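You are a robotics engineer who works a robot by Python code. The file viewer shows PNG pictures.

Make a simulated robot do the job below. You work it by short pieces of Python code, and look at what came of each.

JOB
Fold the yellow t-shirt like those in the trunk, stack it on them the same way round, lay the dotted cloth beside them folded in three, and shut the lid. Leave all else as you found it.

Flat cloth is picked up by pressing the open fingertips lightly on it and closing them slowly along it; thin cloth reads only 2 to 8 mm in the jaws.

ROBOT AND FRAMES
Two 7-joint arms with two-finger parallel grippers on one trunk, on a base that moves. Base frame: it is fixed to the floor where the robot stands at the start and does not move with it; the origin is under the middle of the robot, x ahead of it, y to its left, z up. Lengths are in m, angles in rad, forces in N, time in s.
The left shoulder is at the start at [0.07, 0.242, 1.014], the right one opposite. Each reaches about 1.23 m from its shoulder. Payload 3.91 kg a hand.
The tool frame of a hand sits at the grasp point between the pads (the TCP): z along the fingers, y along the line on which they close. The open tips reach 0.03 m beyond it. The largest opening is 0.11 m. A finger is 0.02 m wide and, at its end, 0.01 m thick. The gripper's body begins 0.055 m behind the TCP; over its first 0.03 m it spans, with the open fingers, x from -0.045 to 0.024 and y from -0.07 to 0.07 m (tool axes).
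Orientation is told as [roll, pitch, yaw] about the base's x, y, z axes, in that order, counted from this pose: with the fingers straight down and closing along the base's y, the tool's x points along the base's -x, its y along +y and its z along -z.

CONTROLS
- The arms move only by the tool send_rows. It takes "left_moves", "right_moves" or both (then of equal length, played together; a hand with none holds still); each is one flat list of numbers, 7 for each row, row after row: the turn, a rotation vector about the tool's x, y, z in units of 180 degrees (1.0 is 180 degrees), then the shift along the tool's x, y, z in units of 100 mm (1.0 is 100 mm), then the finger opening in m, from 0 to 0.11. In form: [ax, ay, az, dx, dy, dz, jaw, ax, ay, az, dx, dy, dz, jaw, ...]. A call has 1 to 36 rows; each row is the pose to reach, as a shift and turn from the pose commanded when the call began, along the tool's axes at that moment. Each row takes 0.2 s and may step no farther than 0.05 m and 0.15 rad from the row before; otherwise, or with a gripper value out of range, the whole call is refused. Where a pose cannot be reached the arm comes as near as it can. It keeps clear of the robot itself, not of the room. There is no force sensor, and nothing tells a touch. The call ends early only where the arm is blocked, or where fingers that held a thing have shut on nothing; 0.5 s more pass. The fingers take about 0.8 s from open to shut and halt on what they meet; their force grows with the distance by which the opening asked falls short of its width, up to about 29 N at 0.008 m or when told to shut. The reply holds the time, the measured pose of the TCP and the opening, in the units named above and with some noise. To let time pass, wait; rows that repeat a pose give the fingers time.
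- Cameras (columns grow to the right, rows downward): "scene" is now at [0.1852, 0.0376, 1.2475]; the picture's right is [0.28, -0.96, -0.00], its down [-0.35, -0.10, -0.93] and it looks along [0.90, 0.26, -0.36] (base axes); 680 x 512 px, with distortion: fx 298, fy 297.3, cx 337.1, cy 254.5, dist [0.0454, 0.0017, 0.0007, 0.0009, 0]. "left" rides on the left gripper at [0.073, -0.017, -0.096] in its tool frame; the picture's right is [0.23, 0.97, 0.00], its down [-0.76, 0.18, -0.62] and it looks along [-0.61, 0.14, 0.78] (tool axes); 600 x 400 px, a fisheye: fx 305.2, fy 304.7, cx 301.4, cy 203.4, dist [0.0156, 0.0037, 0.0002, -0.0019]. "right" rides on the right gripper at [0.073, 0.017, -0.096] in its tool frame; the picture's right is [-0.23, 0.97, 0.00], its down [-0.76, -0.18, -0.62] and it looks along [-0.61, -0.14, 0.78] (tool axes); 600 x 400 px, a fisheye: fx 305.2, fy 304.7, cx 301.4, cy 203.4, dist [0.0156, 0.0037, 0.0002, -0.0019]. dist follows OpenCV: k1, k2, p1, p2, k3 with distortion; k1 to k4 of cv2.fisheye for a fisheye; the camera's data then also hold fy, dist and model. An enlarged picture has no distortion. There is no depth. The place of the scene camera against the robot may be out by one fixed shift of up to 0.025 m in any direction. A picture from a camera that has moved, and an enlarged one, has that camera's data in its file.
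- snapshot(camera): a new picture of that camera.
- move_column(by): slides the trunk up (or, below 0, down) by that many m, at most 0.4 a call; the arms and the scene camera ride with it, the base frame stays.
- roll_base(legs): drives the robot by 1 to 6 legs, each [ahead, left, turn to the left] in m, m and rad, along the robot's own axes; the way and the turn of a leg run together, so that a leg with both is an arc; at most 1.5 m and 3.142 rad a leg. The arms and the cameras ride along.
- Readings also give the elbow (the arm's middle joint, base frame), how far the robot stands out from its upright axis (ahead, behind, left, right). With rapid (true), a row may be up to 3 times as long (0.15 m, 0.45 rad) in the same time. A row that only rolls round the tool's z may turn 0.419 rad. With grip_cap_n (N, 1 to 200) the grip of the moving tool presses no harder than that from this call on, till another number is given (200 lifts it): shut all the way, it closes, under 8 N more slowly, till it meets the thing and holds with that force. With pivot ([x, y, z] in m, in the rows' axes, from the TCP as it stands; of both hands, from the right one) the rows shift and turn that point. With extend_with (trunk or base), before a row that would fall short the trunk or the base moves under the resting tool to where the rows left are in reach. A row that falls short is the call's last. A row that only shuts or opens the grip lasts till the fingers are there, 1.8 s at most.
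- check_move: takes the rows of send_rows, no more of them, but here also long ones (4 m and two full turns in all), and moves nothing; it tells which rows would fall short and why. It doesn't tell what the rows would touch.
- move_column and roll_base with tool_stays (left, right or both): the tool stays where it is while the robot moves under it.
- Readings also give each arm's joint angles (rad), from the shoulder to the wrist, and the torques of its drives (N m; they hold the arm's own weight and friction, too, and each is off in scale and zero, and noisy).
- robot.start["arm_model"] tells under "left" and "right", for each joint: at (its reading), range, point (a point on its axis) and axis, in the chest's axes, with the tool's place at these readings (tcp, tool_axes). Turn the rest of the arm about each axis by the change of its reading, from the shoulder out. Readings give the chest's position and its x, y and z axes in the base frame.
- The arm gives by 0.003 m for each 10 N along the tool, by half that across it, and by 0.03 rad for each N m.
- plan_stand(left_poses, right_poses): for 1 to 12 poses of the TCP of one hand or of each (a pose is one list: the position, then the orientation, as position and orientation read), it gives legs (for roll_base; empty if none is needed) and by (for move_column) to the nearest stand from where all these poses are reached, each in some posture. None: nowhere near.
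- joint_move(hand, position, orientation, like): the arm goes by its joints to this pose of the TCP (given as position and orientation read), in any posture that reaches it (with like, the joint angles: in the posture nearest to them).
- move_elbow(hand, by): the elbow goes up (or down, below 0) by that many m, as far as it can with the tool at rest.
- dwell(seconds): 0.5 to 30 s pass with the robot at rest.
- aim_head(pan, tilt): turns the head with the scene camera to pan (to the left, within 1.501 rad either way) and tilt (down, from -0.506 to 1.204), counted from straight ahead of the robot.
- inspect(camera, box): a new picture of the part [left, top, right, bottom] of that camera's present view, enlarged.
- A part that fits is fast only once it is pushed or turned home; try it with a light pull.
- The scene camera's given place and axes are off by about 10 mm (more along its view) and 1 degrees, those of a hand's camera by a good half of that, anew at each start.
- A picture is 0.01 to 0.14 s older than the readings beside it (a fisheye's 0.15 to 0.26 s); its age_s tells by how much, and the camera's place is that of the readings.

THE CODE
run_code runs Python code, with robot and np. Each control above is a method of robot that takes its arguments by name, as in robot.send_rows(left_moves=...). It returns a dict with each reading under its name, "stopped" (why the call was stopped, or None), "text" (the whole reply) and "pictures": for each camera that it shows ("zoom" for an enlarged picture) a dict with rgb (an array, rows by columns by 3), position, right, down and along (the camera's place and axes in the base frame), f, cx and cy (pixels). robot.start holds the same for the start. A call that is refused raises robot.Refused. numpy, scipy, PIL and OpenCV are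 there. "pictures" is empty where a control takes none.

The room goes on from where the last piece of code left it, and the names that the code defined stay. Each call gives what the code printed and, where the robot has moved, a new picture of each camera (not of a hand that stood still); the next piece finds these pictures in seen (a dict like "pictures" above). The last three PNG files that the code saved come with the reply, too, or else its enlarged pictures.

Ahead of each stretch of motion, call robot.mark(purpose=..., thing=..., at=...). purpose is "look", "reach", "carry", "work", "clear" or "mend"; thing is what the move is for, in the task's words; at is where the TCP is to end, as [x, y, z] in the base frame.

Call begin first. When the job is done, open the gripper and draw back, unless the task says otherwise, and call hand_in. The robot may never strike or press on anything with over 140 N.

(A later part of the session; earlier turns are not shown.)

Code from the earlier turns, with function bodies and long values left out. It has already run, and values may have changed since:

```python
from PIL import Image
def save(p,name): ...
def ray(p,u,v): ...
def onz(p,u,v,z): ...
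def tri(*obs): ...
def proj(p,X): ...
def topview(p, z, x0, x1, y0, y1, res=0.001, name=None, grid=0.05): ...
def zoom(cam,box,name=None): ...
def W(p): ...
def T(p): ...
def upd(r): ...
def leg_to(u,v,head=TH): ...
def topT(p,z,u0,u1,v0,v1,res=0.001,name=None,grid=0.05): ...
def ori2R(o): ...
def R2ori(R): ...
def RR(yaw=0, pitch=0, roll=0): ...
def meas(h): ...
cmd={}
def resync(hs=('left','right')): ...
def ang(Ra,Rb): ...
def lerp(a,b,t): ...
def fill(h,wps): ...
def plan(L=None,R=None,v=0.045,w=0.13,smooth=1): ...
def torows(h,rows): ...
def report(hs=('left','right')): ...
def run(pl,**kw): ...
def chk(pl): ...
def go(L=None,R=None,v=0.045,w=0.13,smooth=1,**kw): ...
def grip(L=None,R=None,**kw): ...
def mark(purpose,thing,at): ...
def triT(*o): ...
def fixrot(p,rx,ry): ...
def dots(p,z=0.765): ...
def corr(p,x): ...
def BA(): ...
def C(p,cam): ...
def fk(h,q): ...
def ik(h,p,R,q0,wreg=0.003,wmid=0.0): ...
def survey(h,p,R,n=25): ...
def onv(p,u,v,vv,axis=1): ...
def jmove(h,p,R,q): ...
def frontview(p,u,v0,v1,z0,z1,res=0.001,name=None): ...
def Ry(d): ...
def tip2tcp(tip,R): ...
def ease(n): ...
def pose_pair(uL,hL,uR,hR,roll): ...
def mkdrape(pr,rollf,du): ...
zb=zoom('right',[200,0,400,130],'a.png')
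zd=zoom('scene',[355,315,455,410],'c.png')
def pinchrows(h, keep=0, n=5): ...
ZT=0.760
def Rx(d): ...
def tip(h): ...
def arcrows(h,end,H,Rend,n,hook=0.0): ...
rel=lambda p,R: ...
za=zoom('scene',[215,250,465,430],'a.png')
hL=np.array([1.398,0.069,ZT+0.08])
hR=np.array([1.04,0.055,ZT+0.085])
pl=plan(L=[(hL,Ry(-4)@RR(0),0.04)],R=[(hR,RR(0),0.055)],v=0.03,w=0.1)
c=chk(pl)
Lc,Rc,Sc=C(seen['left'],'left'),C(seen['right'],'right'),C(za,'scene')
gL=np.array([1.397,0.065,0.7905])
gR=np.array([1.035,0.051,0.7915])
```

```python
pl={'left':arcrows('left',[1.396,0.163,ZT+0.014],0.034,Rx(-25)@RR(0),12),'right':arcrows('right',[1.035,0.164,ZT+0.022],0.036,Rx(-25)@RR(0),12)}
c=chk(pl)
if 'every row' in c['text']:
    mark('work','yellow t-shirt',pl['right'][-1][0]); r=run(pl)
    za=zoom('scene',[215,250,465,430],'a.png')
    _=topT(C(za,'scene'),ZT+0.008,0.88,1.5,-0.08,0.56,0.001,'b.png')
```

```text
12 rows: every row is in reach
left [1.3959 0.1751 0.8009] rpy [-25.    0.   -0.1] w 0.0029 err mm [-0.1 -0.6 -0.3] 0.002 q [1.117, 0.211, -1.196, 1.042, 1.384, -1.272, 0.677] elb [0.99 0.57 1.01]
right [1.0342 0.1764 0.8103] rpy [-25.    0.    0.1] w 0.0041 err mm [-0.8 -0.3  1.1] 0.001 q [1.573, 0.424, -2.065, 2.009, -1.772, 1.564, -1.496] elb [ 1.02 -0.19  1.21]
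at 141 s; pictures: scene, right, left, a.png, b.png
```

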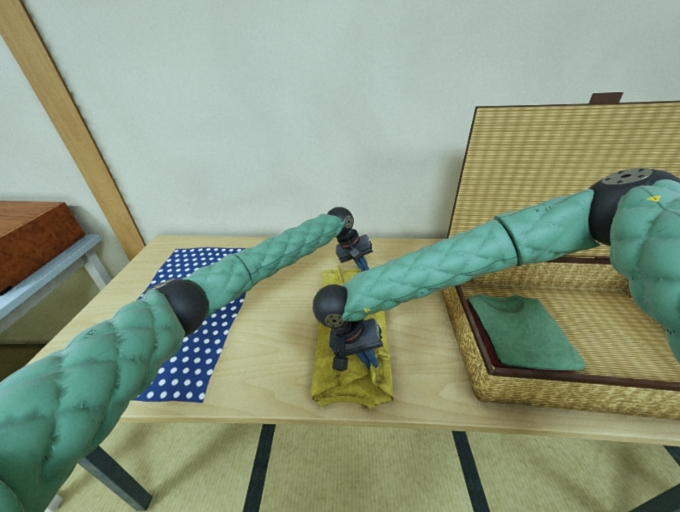

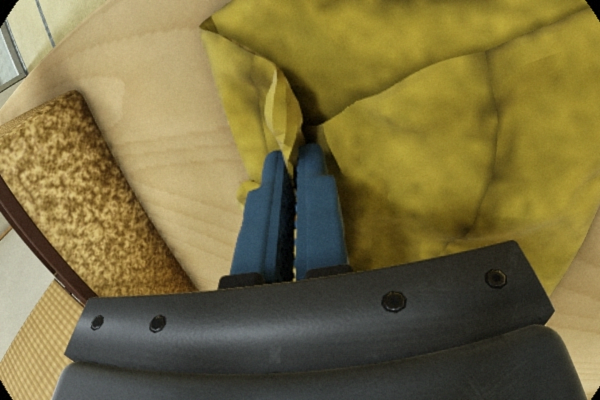

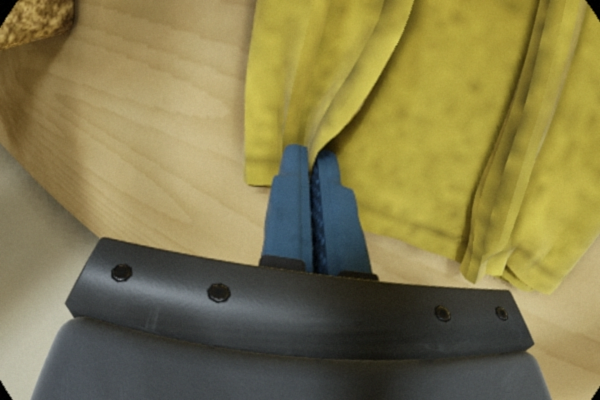

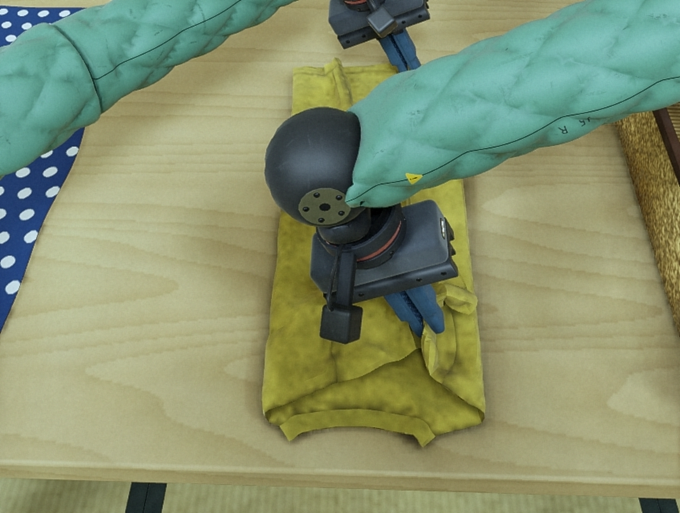

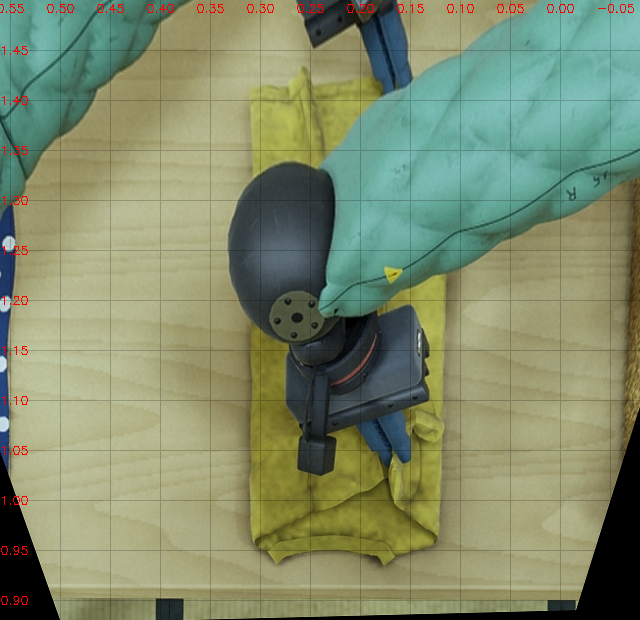

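```python
pL,RL,_=cmd['left']; pR,RRr,_=cmd['right']
mark('clear','yellow t-shirt',[1.0,0.1,0.93])
rel=lambda p,R,dz:[(p+[0,0.006,0.0],R,0.015),(p+[0,0.012,-dz],R,0.026),(p+[0,0.022,-dz],R,0.026),(p+[0,0.034,0.002-dz],R,0.026),(p+[0,0.046,0.012],R,0.026),(p+[0,0.056,0.045],R,0.035)]
rl={'left':rel(pL,RL,-0.002),'right':rel(pR,RRr,0.0)}
save_cmd=dict(cmd)
for h in rl: cmd[h]=rl[h][-1]
p2=plan(L=[([1.33,0.33,0.92],RR(-10),0.04),([1.22,0.43,0.93],RR(-30),0.04)],R=[([1.03,0.18,0.92],RR(-10),0.04),([1.0,0.05,0.94],RR(-30),0.04)],v=0.04)
cmd.update(save_cmd)
pl={h:rl[h]+p2[h] for h in rl}
r=run(pl)
za=zoom('scene',[255,255,445,420],'a.png')
_=topT(C(za,'scene'),ZT+0.008,0.88,1.5,0.0,0.45,0.001,'b.png')
```

```text
left [1.2191 0.4305 0.9315] rpy [  0.2   0.2 -30.2] w 0.0398 err mm [-0.9  0.5  1.5] 0.007 q [1.257, 0.747, -1.337, 1.784, 1.34, -1.634, 0.459] elb [0.9  0.83 1.11]
right [0.9978 0.0493 0.9419] rpy [ -0.1   0.  -30. ] w 0.0392 err mm [-2.2 -0.7  1.9] 0.002 q [1.648, 0.956, -1.869, 2.318, -1.71, 1.368, -1.234] elb [ 0.86 -0.42  1.24]
at 145 s; pictures: scene, right, left, a.png, b.png
```

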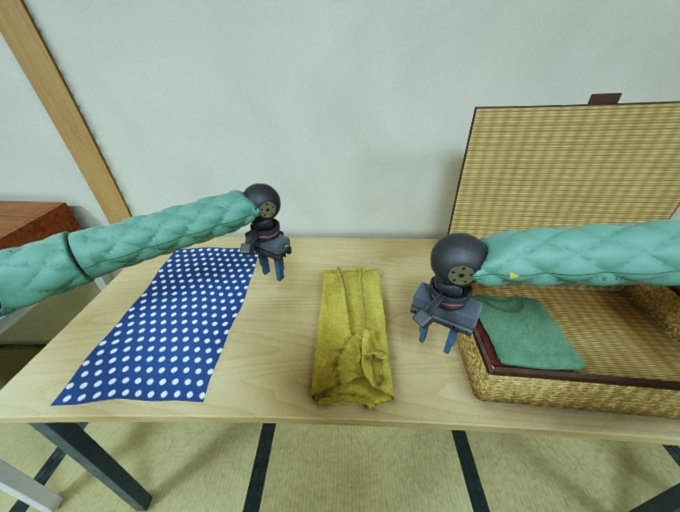

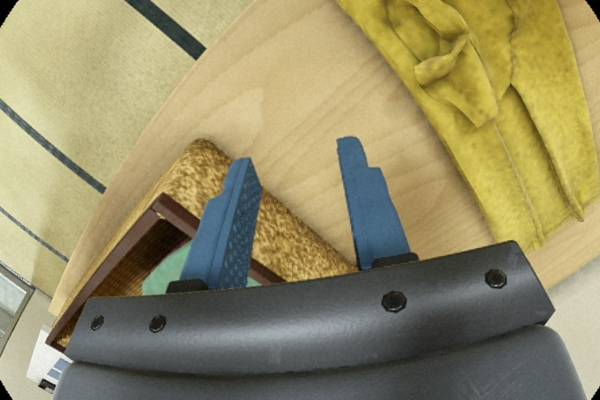

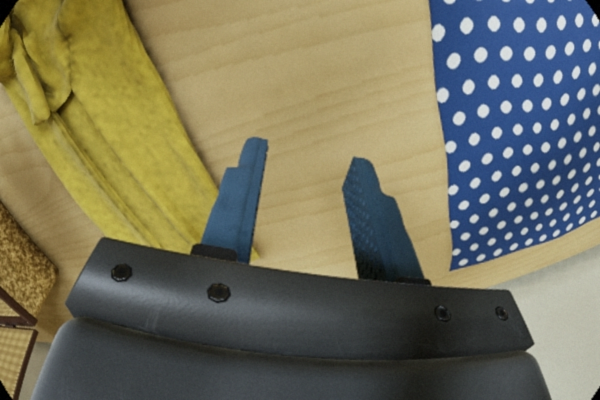

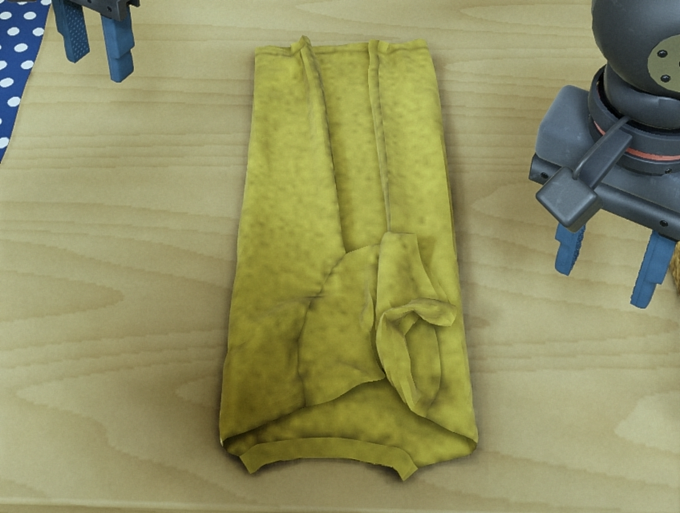

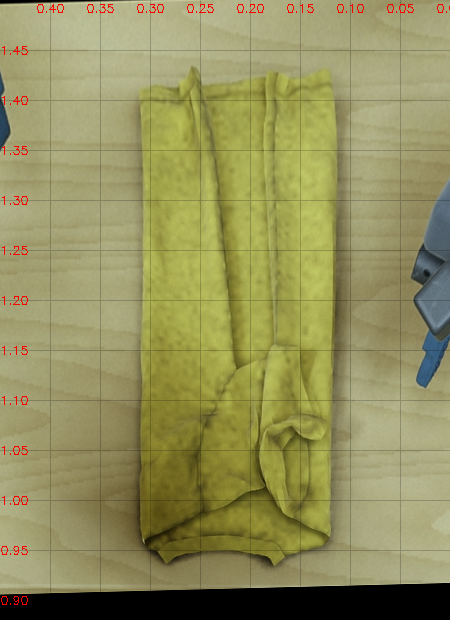

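```python
S13,L13,R13=seen['scene'],seen['left'],seen['right']
z13=za
zb=zoom('scene',[330,320,420,400],'a.png')
zc=zoom('right',[395,0,525,130],'b.png')
zd=zoom('left',[0,0,130,130],'c.png')
```

```text
at 145 s; pictures: a.png, b.png, c.png
```

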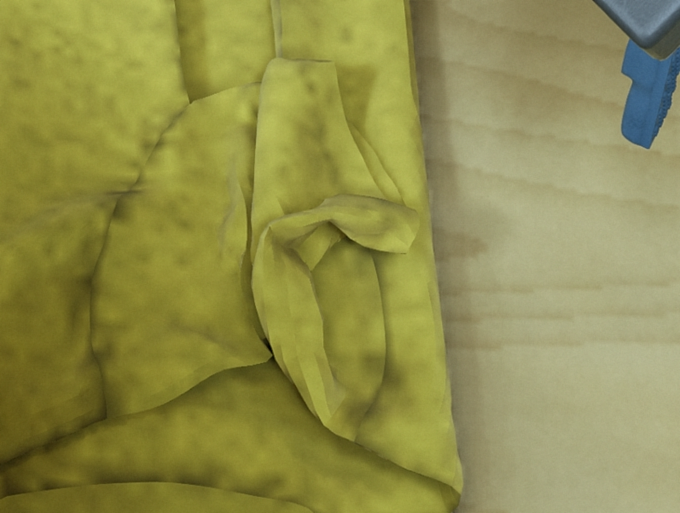

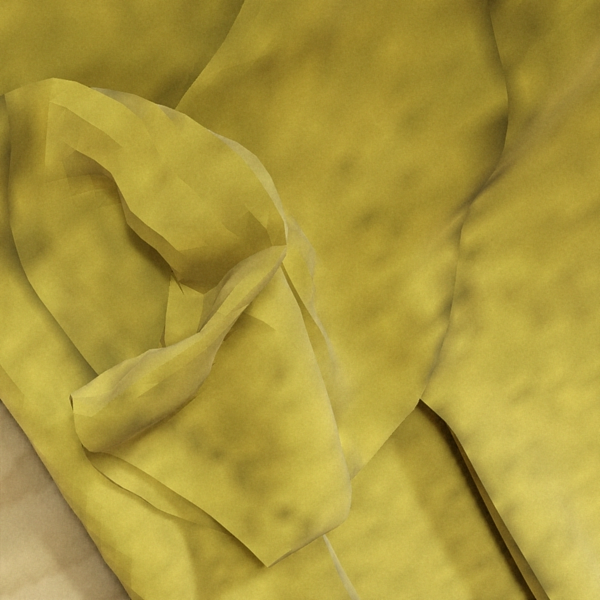

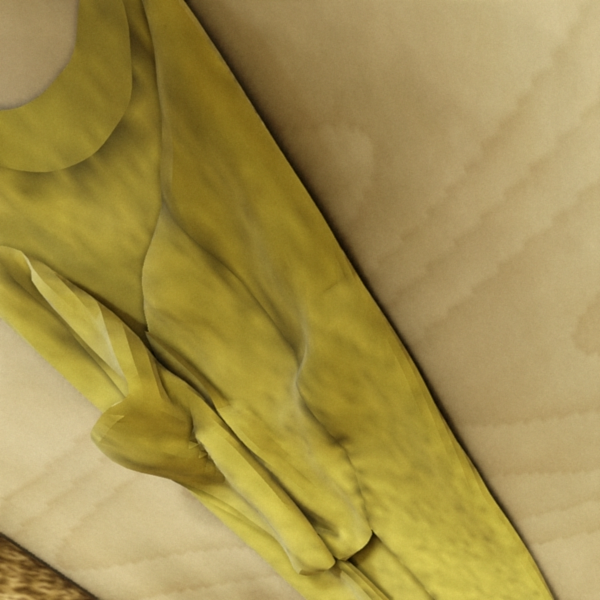

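```python
b_,c_,d_=C(zb,'scene'),C(zc,'right'),C(zd,'left')
print(triT((b_,417,212),(c_,72,398)),triT((b_,417,212),(c_,72,398),(d_,92,435)))
print(triT((b_,407,252),(c_,72,398)),triT((b_,417,212),(c_,88,452)))
print(triT((b_,270,224),(c_,286,245)))
print(triT((b_,335,62),(c_,267,566)),triT((b_,270,60),(c_,350,510)))
print('left cuff corner',triT((b_,187,101),(c_,421,400)))
print('mid',triT((b_,350,196),(c_,150,370)),triT((b_,350,196),(c_,165,400)))
print('ridge',triT((b_,328,425),(c_,50,100)))
```

```text
(array([1.0368, 0.1311, 0.8225]), [0.0034, 0.0034]) (array([1.0461, 0.1322, 0.8024]), [0.007, 0.0036, 0.0043])
(array([1.0483, 0.1329, 0.7866]), [0.0006, 0.0006]) (array([1.0625, 0.1282, 0.7922]), [0.0008, 0.0008])
(array([1.0456, 0.186 , 0.8057]), [0.0003, 0.0003])
(array([1.1352, 0.1539, 0.7917]), [0.0008, 0.0008]) (array([1.1366, 0.1807, 0.7896]), [0.0003, 0.0003])
left cuff corner (array([1.1308, 0.2149, 0.7695]), [0.0005, 0.0005])
mid (array([1.053 , 0.1525, 0.8064]), [0.0048, 0.0048]) (array([1.0662, 0.1525, 0.793 ]), [0.0014, 0.0014])
ridge (array([0.9876, 0.1661, 0.769 ]), [0.0006, 0.0006])
at 145 s; pictures: none, as the robot has not moved
```

```python
gR=np.array([1.056,0.141,0.810]); Rg=Rx(10)@RR(-90)
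gR=tip2tcp([1.056,0.142,0.779],Rg)
mark('reach','yellow t-shirt',gR)
r=go(R=[(gR+[0,-0.008,0.06],Rg,0.045),(gR,Rg,0.045)],L=[([1.08,0.46,0.94],RR(-80),0.04),([1.04,0.46,0.93],RR(-85),0.04)],v=[0.035,0.018])
zb=zoom('right',[200,50,420,260],'a.png')
mark('work','yellow t-shirt',gR)
r=run({'right':pinchrows('right',0,3)})
```

```text
left [1.0403 0.4606 0.93  ] rpy [  0.1  -0.2 -84.7] w 0.0398 err mm [0.3 0.6 0. ] 0.007 q [1.216, 0.977, -1.382, 2.211, 1.34, -1.595, -0.283] elb [0.81 0.91 1.12]
right [1.0548 0.1359 0.8103] rpy [ -0.1  10.  -90. ] w 0.0452 err mm [-1.2 -0.9  1.8] 0.002 q [1.396, 0.791, -1.836, 2.087, -1.848, 1.126, -0.213] elb [ 0.92 -0.36  1.15]
right [1.0549 0.1357 0.8101] rpy [  0.    9.9 -89.9] w 0.0031 err mm [-1.1 -1.1  1.6] 0.003 q [1.396, 0.791, -1.836, 2.087, -1.852, 1.127, -0.211] elb [ 0.92 -0.36  1.15]
at 151 s; pictures: scene, right, left, a.png
```

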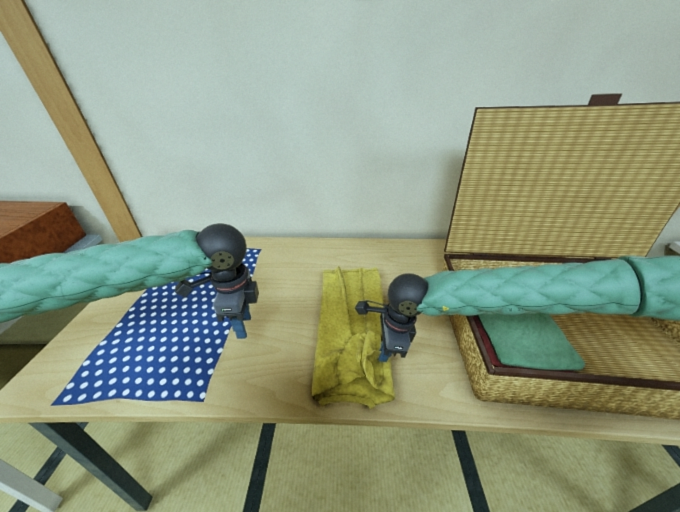

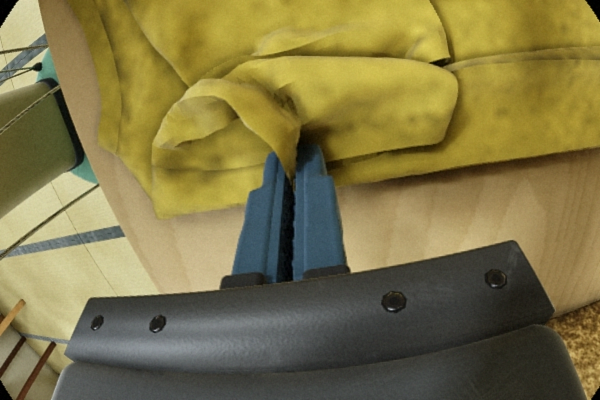

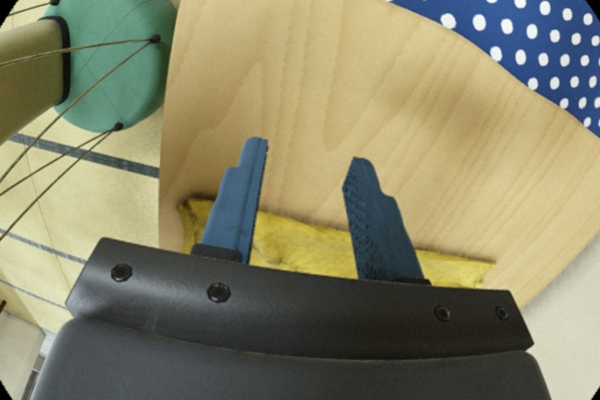

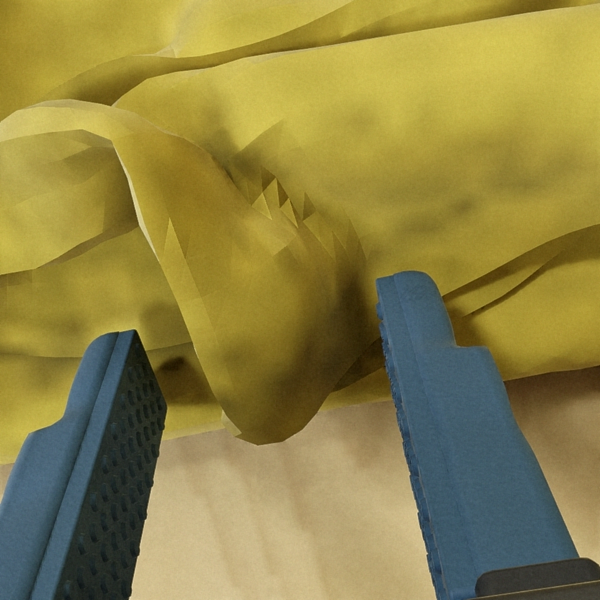

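```python
pl={'right':arcrows('right',[1.05,0.247,ZT+0.022],0.042,Rx(-15)@RR(-90),10)}
mark('work','yellow t-shirt',pl['right'][-1][0]); r=run(pl)
za=zoom('scene',[255,255,445,420],'a.png')
```

```text
right [1.0489 0.2545 0.813 ] rpy [ -0.1 -15.  -90. ] w 0.0031 err mm [-1.1 -0.2  2. ] 0.002 q [1.477, 0.389, -1.916, 1.939, -1.794, 1.511, 0.047] elb [ 1.03 -0.17  1.17]
at 154 s; pictures: scene, right, a.png
```

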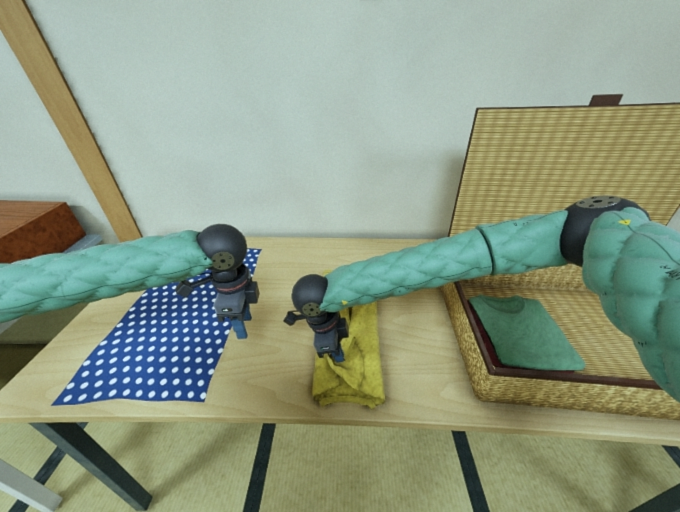

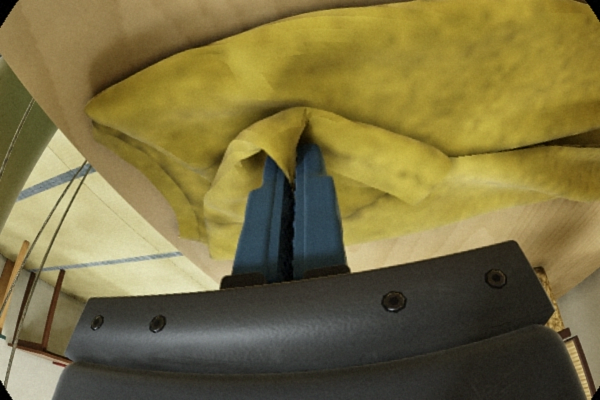

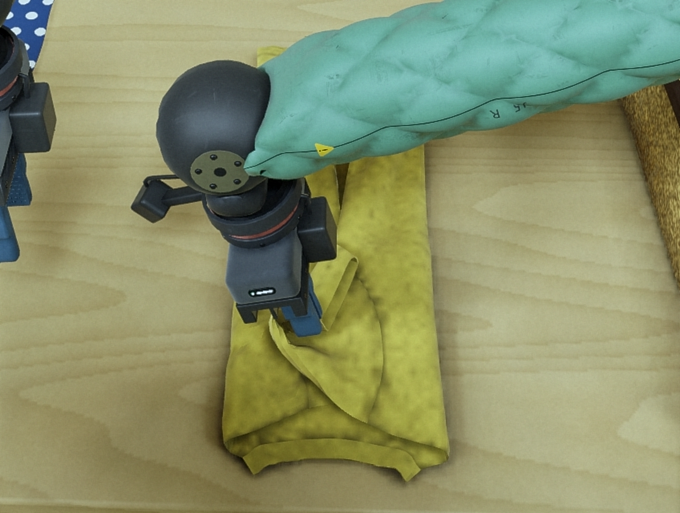

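```python
tips=[(0.232,0.040,-12),(0.205,0.060,-6),(0.17,0.072,0),(0.14,0.074,4),(0.125,0.070,5),(0.135,0.072,3),(0.16,0.066,-3),(0.183,0.052,-9),(0.198,0.036,-13),(0.204,0.024,-15)]
rows=[]
for v_,h_,ro in tips:
    R_=Rx(ro)@RR(-90); rows.append((tip2tcp([1.048,v_,ZT+h_],R_),R_,0.0))
mark('mend','yellow t-shirt',rows[-1][0]); r=run({'right':rows})
za=zoom('scene',[255,255,445,420],'a.png')
_=topT(C(za,'scene'),ZT+0.008,0.88,1.5,0.0,0.45,0.001,'b.png')
```

```text
right [1.0471 0.2107 0.8149] rpy [ -0.1 -14.8 -90.1] w 0.0031 err mm [-0.9 -1.1  1.9] 0.005 q [1.487, 0.471, -1.929, 1.993, -1.813, 1.501, 0.023] elb [ 1.01 -0.21  1.17]
at 156 s; pictures: scene, right, a.png, b.png
```

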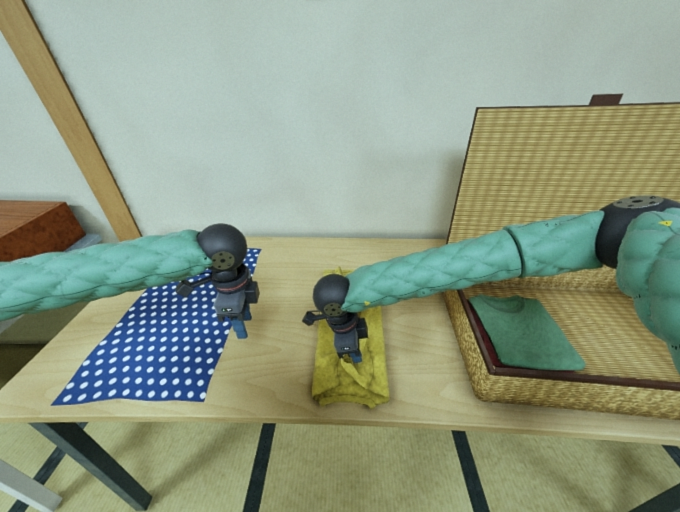

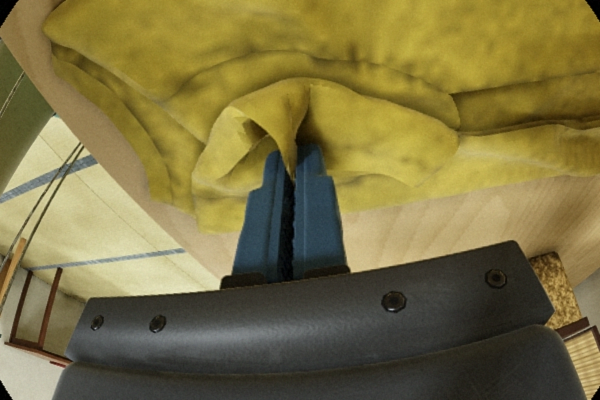

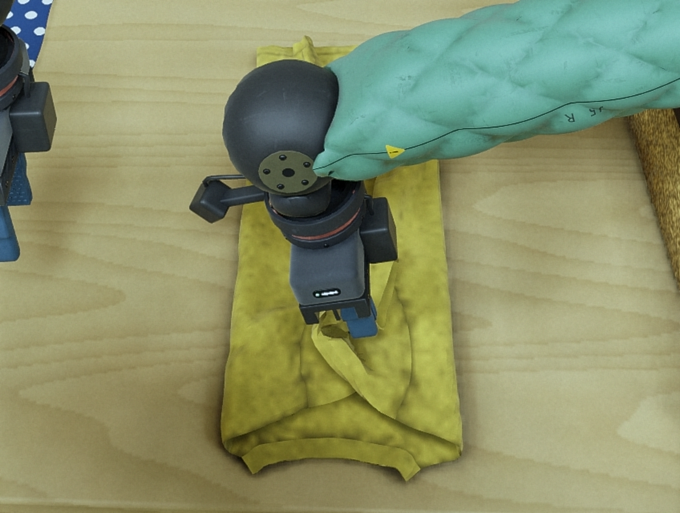

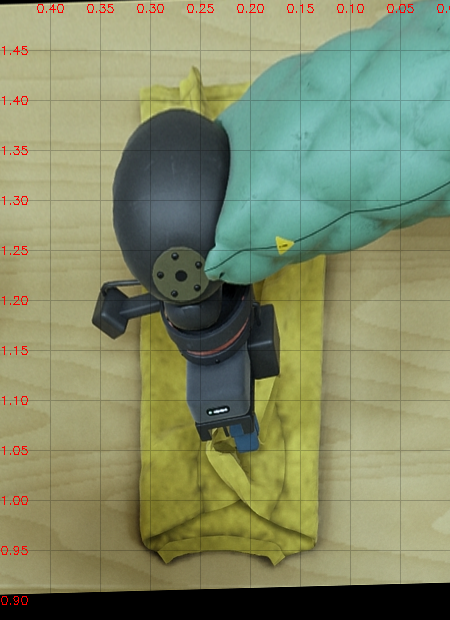

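```python
p,R_,_=cmd['right']
mark('clear','yellow t-shirt',[0.955,0.225,0.85])
rows=[(p+[0,0.003,0],R_,0.015),(p+[0,0.008,0.002],R_,0.028),(p+[0,0.016,0.012],R_,0.03),(p+[0,0.022,0.035],R_,0.03),(p+[-0.015,0.022,0.055],Rx(-10)@RR(-90),0.03),(p+[-0.045,0.018,0.058],Rx(-5)@RR(-90),0.03),(p+[-0.075,0.016,0.05],RR(-90),0.03),(np.array([0.957,0.228,0.85]),RR(-90),0.03)]
r=run({'right':rows})
za=zoom('scene',[255,255,445,440],'a.png')
```

```text
right [0.9554 0.2274 0.8522] rpy [  0.3  -0.1 -90.1] w 0.0301 err mm [-1.6 -0.6  2.2] 0.006 q [1.452, 0.567, -1.857, 2.236, -1.885, 1.365, 0.164] elb [ 0.99 -0.26  1.16]
at 158 s; pictures: scene, right, a.png
```

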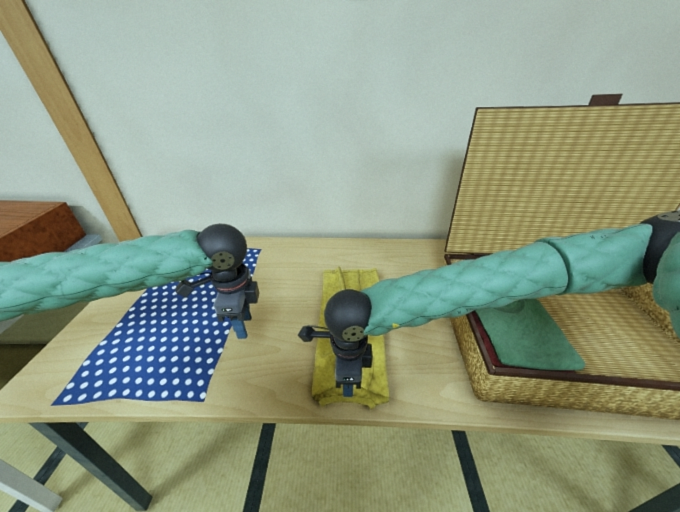

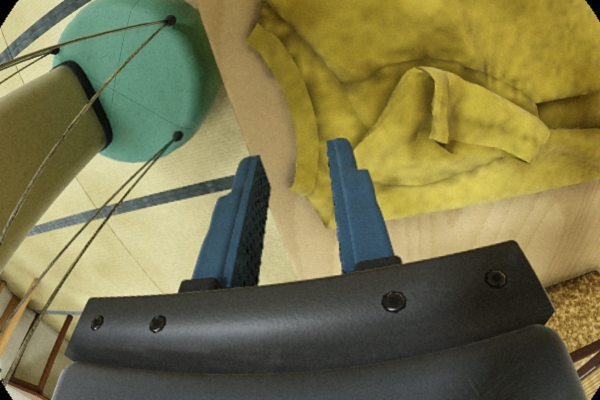

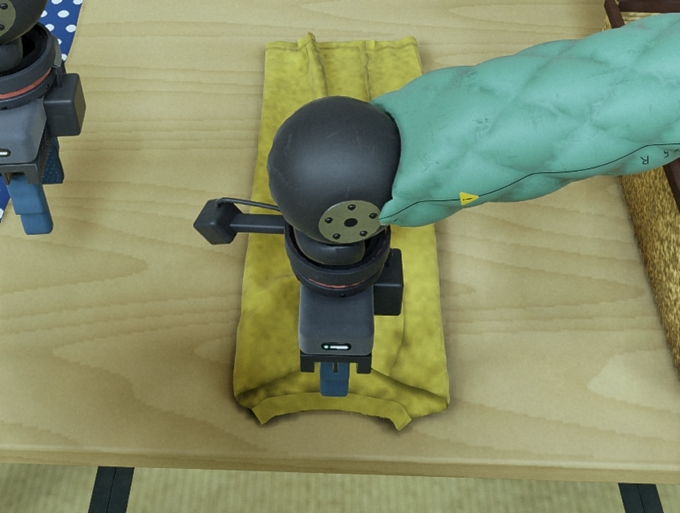

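```python
R14=seen['right']; Rc,Sc=C(R14,'right'),C(za,'scene')
print('neck pts',triT((Rc,249,38),(Sc,262,424)),triT((Rc,291,189),(Sc,399,431)))
for uv in ((283,95),(291,115),(303,100)): print('band',T(onz(Rc,*uv,ZT+0.006)).round(4))
_=topT(Rc,ZT,0.86,1.12,0.08,0.33,0.0004,'a.png',0.02)
zb=zoom('right',[180,0,340,200],'b.png')
```

```text
neck pts (array([0.9388, 0.2832, 0.7644]), [0.0008, 0.0008]) (array([0.9356, 0.1744, 0.7677]), [0.0017, 0.0017])
band [0.9492 0.2425 0.766 ]
band [0.9507 0.2282 0.766 ]
band [0.9605 0.2363 0.766 ]
at 158 s; pictures: a.png, b.png
```

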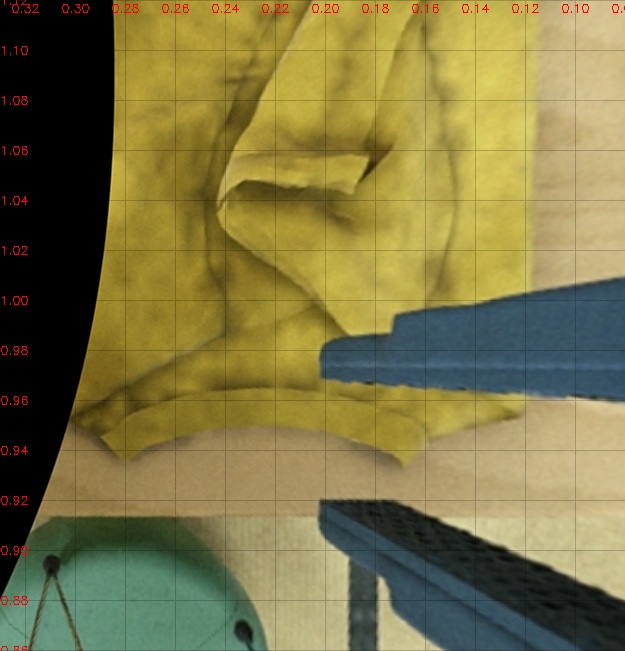

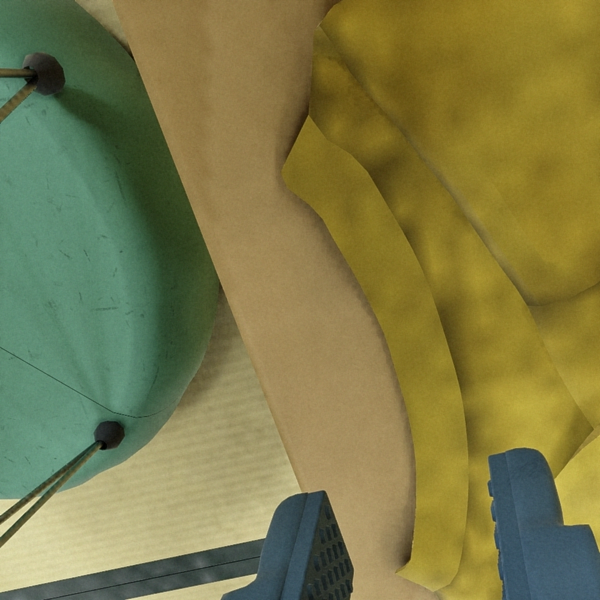

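```python
gR=np.array([0.9595,0.228,0.788])
mark('reach','yellow t-shirt',gR)
r=go(R=[(gR+[0,0,0.012],RR(-90),0.028),(gR,RR(-90),0.028)],v=[0.02,0.006])
mark('work','yellow t-shirt',gR)
r=run({'right':pinchrows('right',0.3,4)})
```

```text
right [0.9582 0.2275 0.7915] rpy [  0.3  -0.1 -90. ] w 0.0272 err mm [-1.3 -0.5  3.5] 0.005 q [1.374, 0.555, -1.899, 2.175, -1.977, 1.325, 0.147] elb [ 0.98 -0.25  1.12]
right [0.9617 0.2277 0.7916] rpy [  0.2  -0.2 -89.9] w 0.0022 err mm [-2.  -0.3  3.6] 0.005 q [1.375, 0.553, -1.897, 2.168, -1.972, 1.325, 0.138] elb [ 0.98 -0.25  1.12]
at 161 s; pictures: scene, right
```

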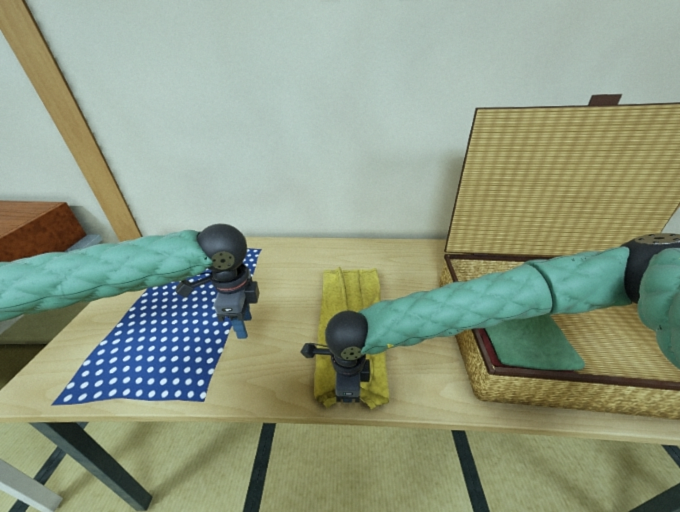

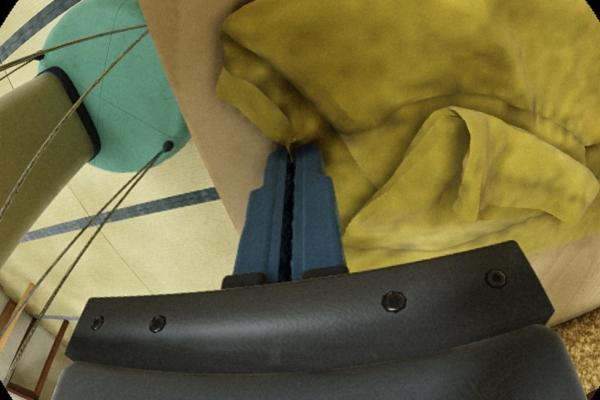

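```python
p,R_,_=cmd['right']
pl=plan(R=[(p+[-0.008,0,0.007],),(p+[-0.092,0,0.007],)],v=0.014)
c=chk(pl)
if 'every row' in c['text']:
    mark('work','yellow t-shirt',pl['right'][-1][0]); r=run(pl)
    za=zoom('scene',[255,270,445,470],'a.png')
    _=topT(C(za,'scene'),ZT+0.008,0.8,1.42,0.0,0.45,0.001,'b.png')
```

```text
7 rows: every row is in reach
right [0.8705 0.2274 0.7965] rpy [  0.2  -0.2 -90. ] w 0.0022 err mm [-1.2 -0.6  1.5] 0.005 q [1.344, 0.536, -1.936, 2.328, -2.063, 1.379, 0.325] elb [ 0.98 -0.24  1.11]
at 163 s; pictures: scene, right, a.png, b.png
```

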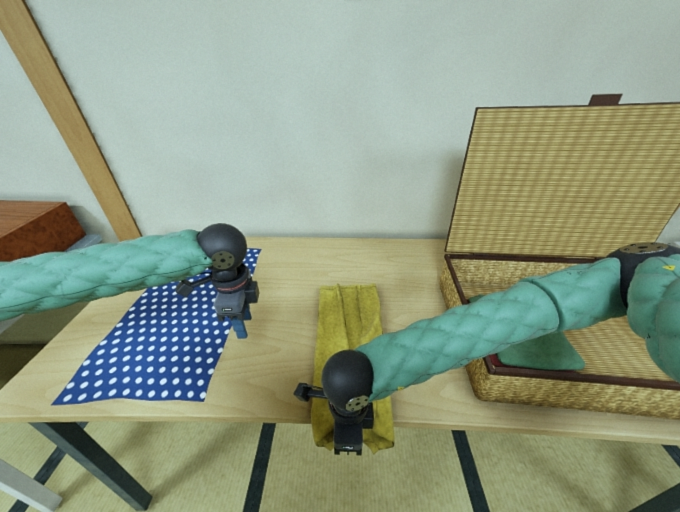

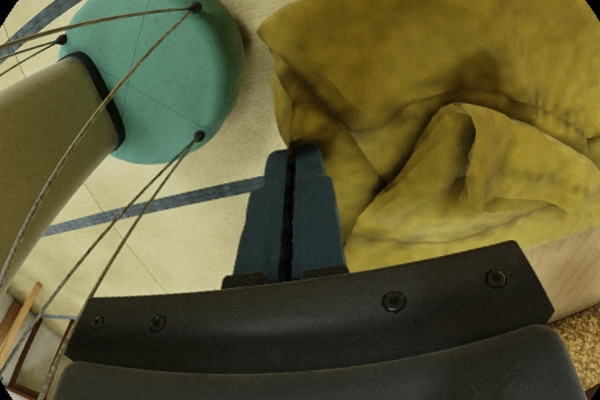

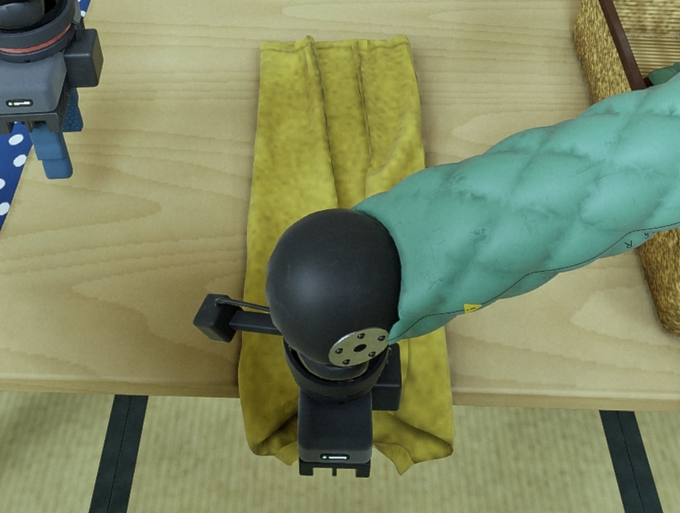

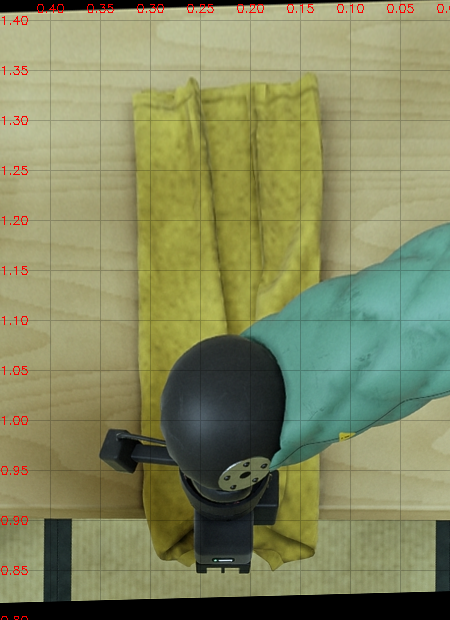

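```python
p,R_,_=cmd['right']
mark('clear','yellow t-shirt',p+[0,0,0.06])
r=run({'right':[(p+[-0.003,0,0.001],R_,0.014),(p+[-0.008,0,0.004],R_,0.025),(p+[-0.012,0,0.022],R_,0.03)]})
RLh,RRh=RR(-90,-5),RR(-90,8)
hL=tip2tcp([1.318,0.302,ZT+0.055],RLh); hR=tip2tcp([1.328,0.146,ZT+0.055],RRh)
pl=plan(L=[([1.09,0.44,0.92],RR(-88),0.04),([1.28,0.35,0.88],RLh,0.04),(hL,RLh,0.04)],R=[([0.89,0.21,0.89],RR(-90,3),0.04),([1.27,0.15,0.88],RRh,0.04),(hR,RRh,0.04)],v=0.042)
c=chk(pl)
if 'every row' in c['text']:
    mark('reach','yellow t-shirt',hL); r=run(pl)
    za=zoom('scene',[255,270,445,470],'a.png')
    _=topT(C(za,'scene'),ZT+0.008,0.8,1.42,0.0,0.45,0.001,'b.png')
```

```text
right [0.8585 0.227  0.8183] rpy [  0.1   0.  -89.9] w 0.0299 err mm [-1.2 -1.   1.3] 0.002 q [1.358, 0.538, -1.915, 2.37, -2.039, 1.401, 0.349] elb [ 0.99 -0.25  1.11]
13 rows: every row is in reach
left [1.3194 0.304  0.8434] rpy [  0.   -5.  -90.1] w 0.0398 err mm [ 1.4 -0.6 -1.5] 0.002 q [1.234, 0.466, -1.401, 1.421, 1.316, -1.463, -0.658] elb [0.98 0.7  1.07]
right [1.3279 0.141  0.844 ] rpy [ -0.1   8.  -90. ] w 0.0398 err mm [-0.1 -0.8 -0.7] 0.002 q [1.436, 0.548, -1.717, 1.436, -1.576, 1.225, -0.674] elb [ 0.99 -0.25  1.16]
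at 168 s; pictures: scene, right, left, a.png, b.png
```

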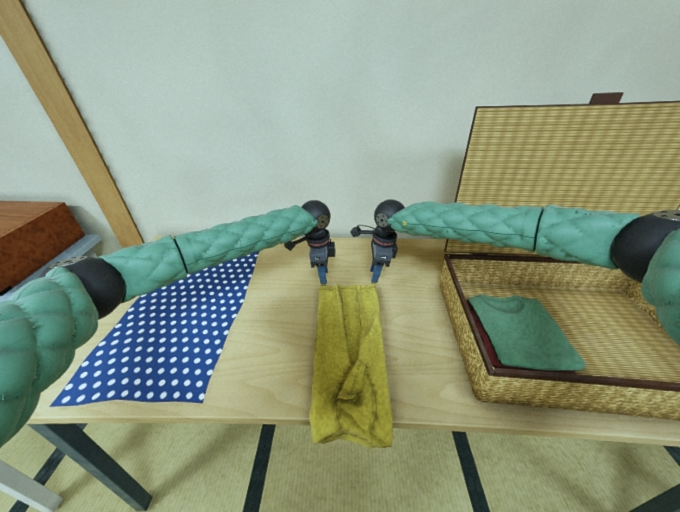

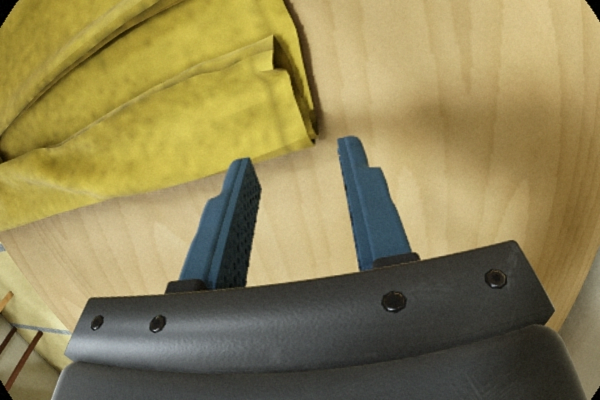

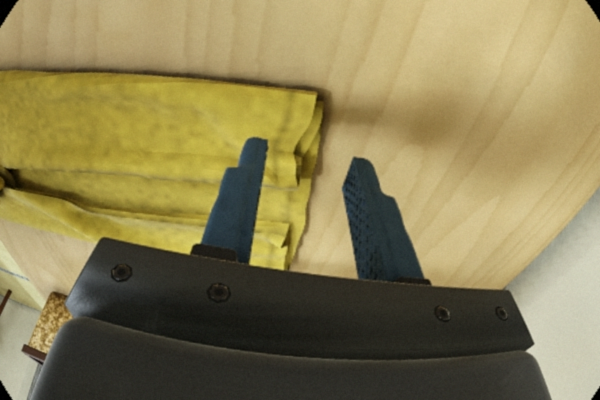

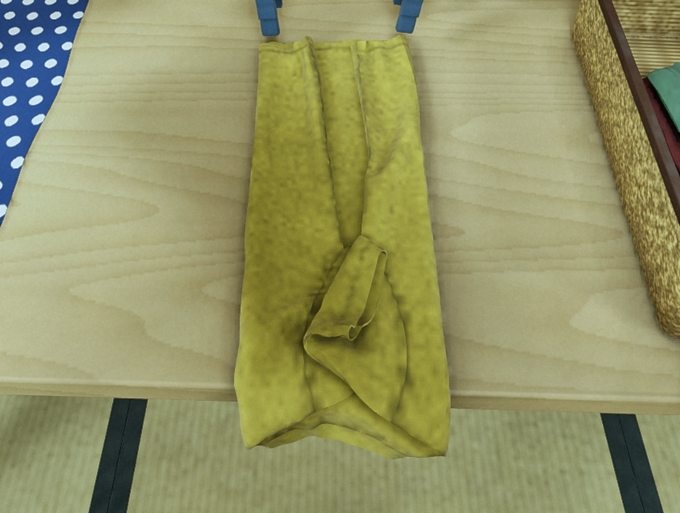

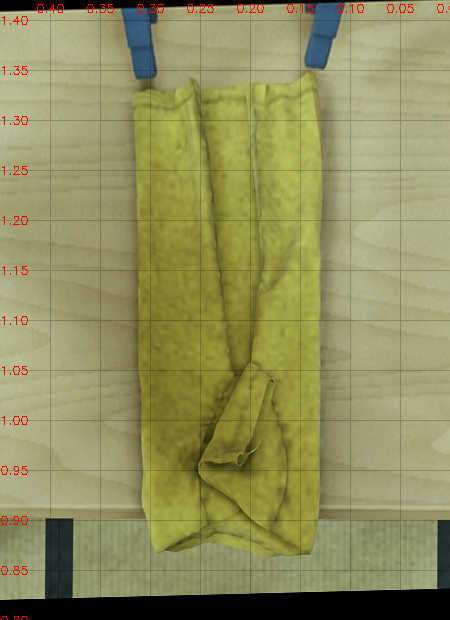

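```python
Lc,Rc,Sc=C(seen['left'],'left'),C(seen['right'],'right'),C(za,'scene')
print(triT((Lc,318,92),(Sc,260,42)),triT((Rc,315,143),(Sc,408,37)))
for uv in((324,100),(320,135)): print(T(onz(Lc,*uv,ZT+0.003)).round(4))
for uv in((317,138),(311,95)): print(T(onz(Rc,*uv,ZT+0.003)).round(4))
a=topT(Lc,ZT+0.004,1.24,1.38,0.2,0.35,0.0004,None,0.02); b=topT(Rc,ZT+0.004,1.24,1.38,0.1,0.25,0.0004,None,0.02)
Image.fromarray(np.hstack([a,b])).save('a.png')
```

```text
(array([1.322 , 0.3188, 0.772 ]), [0.0034, 0.0034]) (array([1.335 , 0.1346, 0.7745]), [0.0025, 0.0025])
[1.3264 0.3142 0.763 ]
[1.3302 0.2893 0.763 ]
[1.3359 0.1364 0.763 ]
[1.3382 0.1646 0.763 ]
at 168 s; pictures: a.png
```

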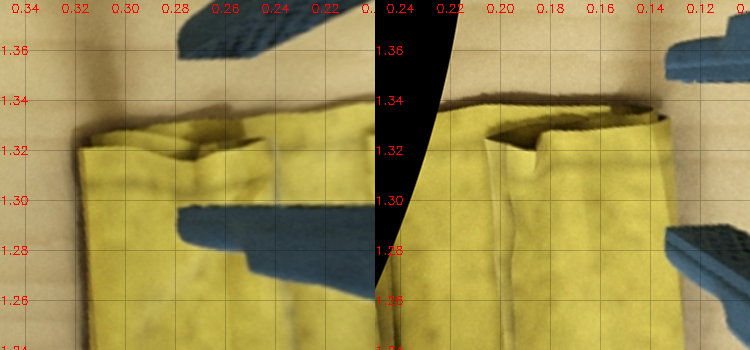

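```python
RLg,RRg=Ry(4)@RR(-88,-3),Ry(4)@RR(-88,6)
gL=tip2tcp([1.312,0.305,ZT+0.0015],RLg); gR=tip2tcp([1.322,0.147,ZT+0.001],RRg)
mark('reach','yellow t-shirt',gL)
r=go(L=[(gL+[0,0,0.012],RLg,0.04),(gL,RLg,0.04)],R=[(gR+[0,0,0.012],RRg,0.04),(gR,RRg,0.04)],v=[0.02,0.006])
mark('work','yellow t-shirt',gL)
r=run({'left':pinchrows('left',-0.7),'right':pinchrows('right',-0.7)})
```

```text
left [1.3146 0.3061 0.7925] rpy [ -3.8  -3.1 -87.7] w 0.0398 err mm [ 0.6 -0.5  1.1] 0.006 q [1.204, 0.435, -1.436, 1.349, 1.33, -1.466, -0.649] elb [0.98 0.68 1.05]
right [1.3235 0.1423 0.7931] rpy [ -3.8   6.4 -88.6] w 0.0398 err mm [-0.7 -1.6  2.3] 0.008 q [1.389, 0.508, -1.735, 1.36, -1.559, 1.246, -0.74] elb [ 1.   -0.23  1.13]
left [1.3017 0.3056 0.7933] rpy [ -4.   -3.1 -87.8] w 0.0047 err mm [ 1.6 -0.5  0.9] 0.004 q [1.199, 0.45, -1.435, 1.388, 1.328, -1.471, -0.628] elb [0.97 0.69 1.05]
right [1.3107 0.1427 0.7938] rpy [ -3.9   6.1 -88.6] w 0.0038 err mm [ 0.5 -0.7  2.1] 0.004 q [1.391, 0.522, -1.738, 1.4, -1.569, 1.246, -0.712] elb [ 0.99 -0.24  1.13]
at 171 s; pictures: scene, right, left
```

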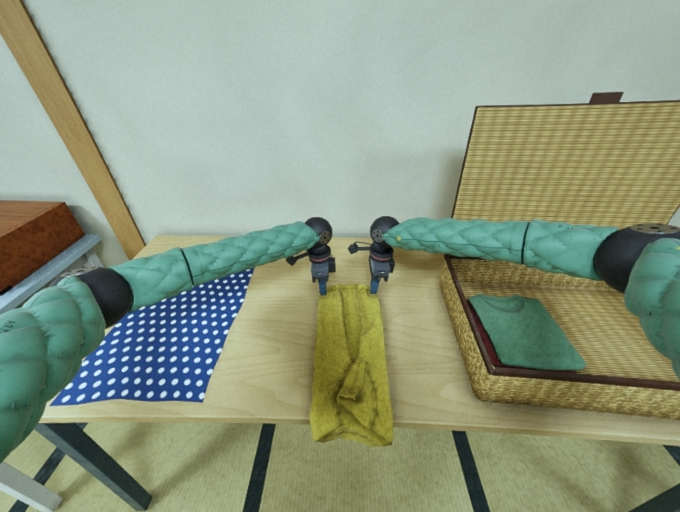

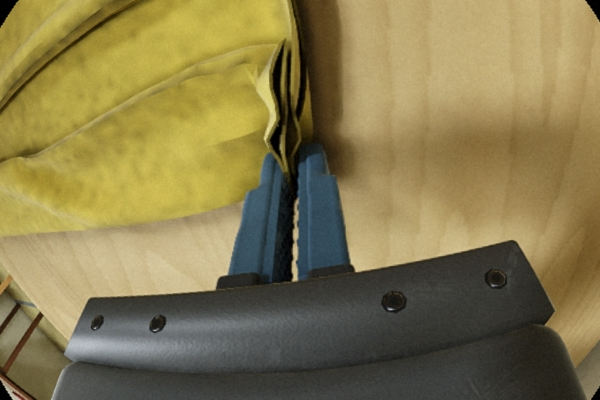

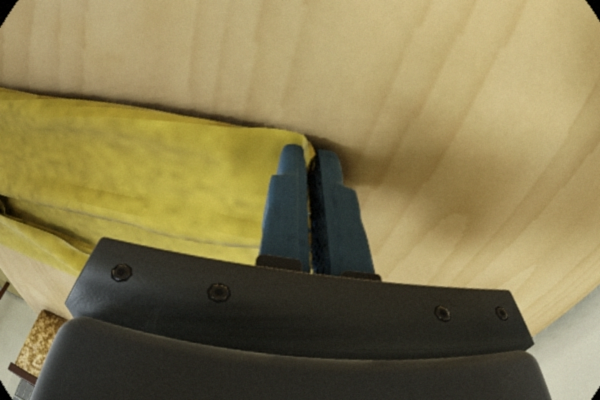

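```python
pl={'left':arcrows('left',[0.913,0.297,ZT+0.017],0.14,Ry(-28)@RR(-90,-12),20),'right':arcrows('right',[0.906,0.142,ZT+0.017],0.14,Ry(-28)@RR(-90,18),20)}
c=chk(pl)
if 'every row' in c['text']:
    mark('work','yellow t-shirt',pl['right'][-1][0]); r=run(pl)
    za=zoom('scene',[255,290,445,480],'a.png')
    _=topT(C(za,'scene'),ZT+0.015,0.8,1.2,0.0,0.45,0.001,'b.png')
```

```text
20 rows: right hand would fall short: row 17, 18 (row 17: joint 4 at its end (1 is at the shoulder); short by 0.023 m and 0.035 rad; another posture of the arm reaches the last pose; with extend_with the robot looks for a place from which the rows are in reach)
at 171 s; pictures: scene
```

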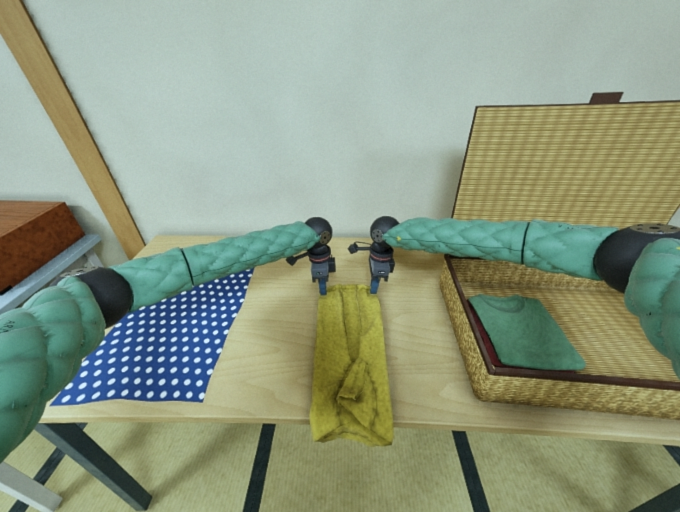

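```python
for ro in (-18,-12,-6):
    pl={'left':arcrows('left',[0.913,0.297,ZT+0.017],0.135,Ry(ro)@RR(-90,-6),20),'right':arcrows('right',[0.906,0.142,ZT+0.017],0.135,Ry(ro)@RR(-90,8),20)}
    c=chk(pl)
    if 'every row' in c['text']: break
if 'every row' in c['text']:
    print(ro)
    mark('work','yellow t-shirt',pl['right'][-1][0]); r=run(pl)
    za=zoom('scene',[255,290,445,480],'a.png')
    _=topT(C(za,'scene'),ZT+0.015,0.8,1.2,0.0,0.45,0.001,'b.png')
```

```text
20 rows: every row is in reach
-18
left [0.9042 0.3004 0.8058] rpy [ 18.   -5.9 -91.7] w 0.004 err mm [0.4 0.2 0.4] 0.005 q [1.011, 0.738, -1.639, 2.417, 0.635, -1.515, 0.094] elb [0.86 0.82 1.  ]
right [0.8962 0.1368 0.8063] rpy [ 18.1   7.5 -87.3] w 0.0038 err mm [-0.6 -1.   1. ] 0.004 q [1.281, 0.822, -1.946, 2.47, -2.512, 1.316, 0.239] elb [ 0.89 -0.37  1.1 ]
at 176 s; pictures: scene, right, left, a.png, b.png
```

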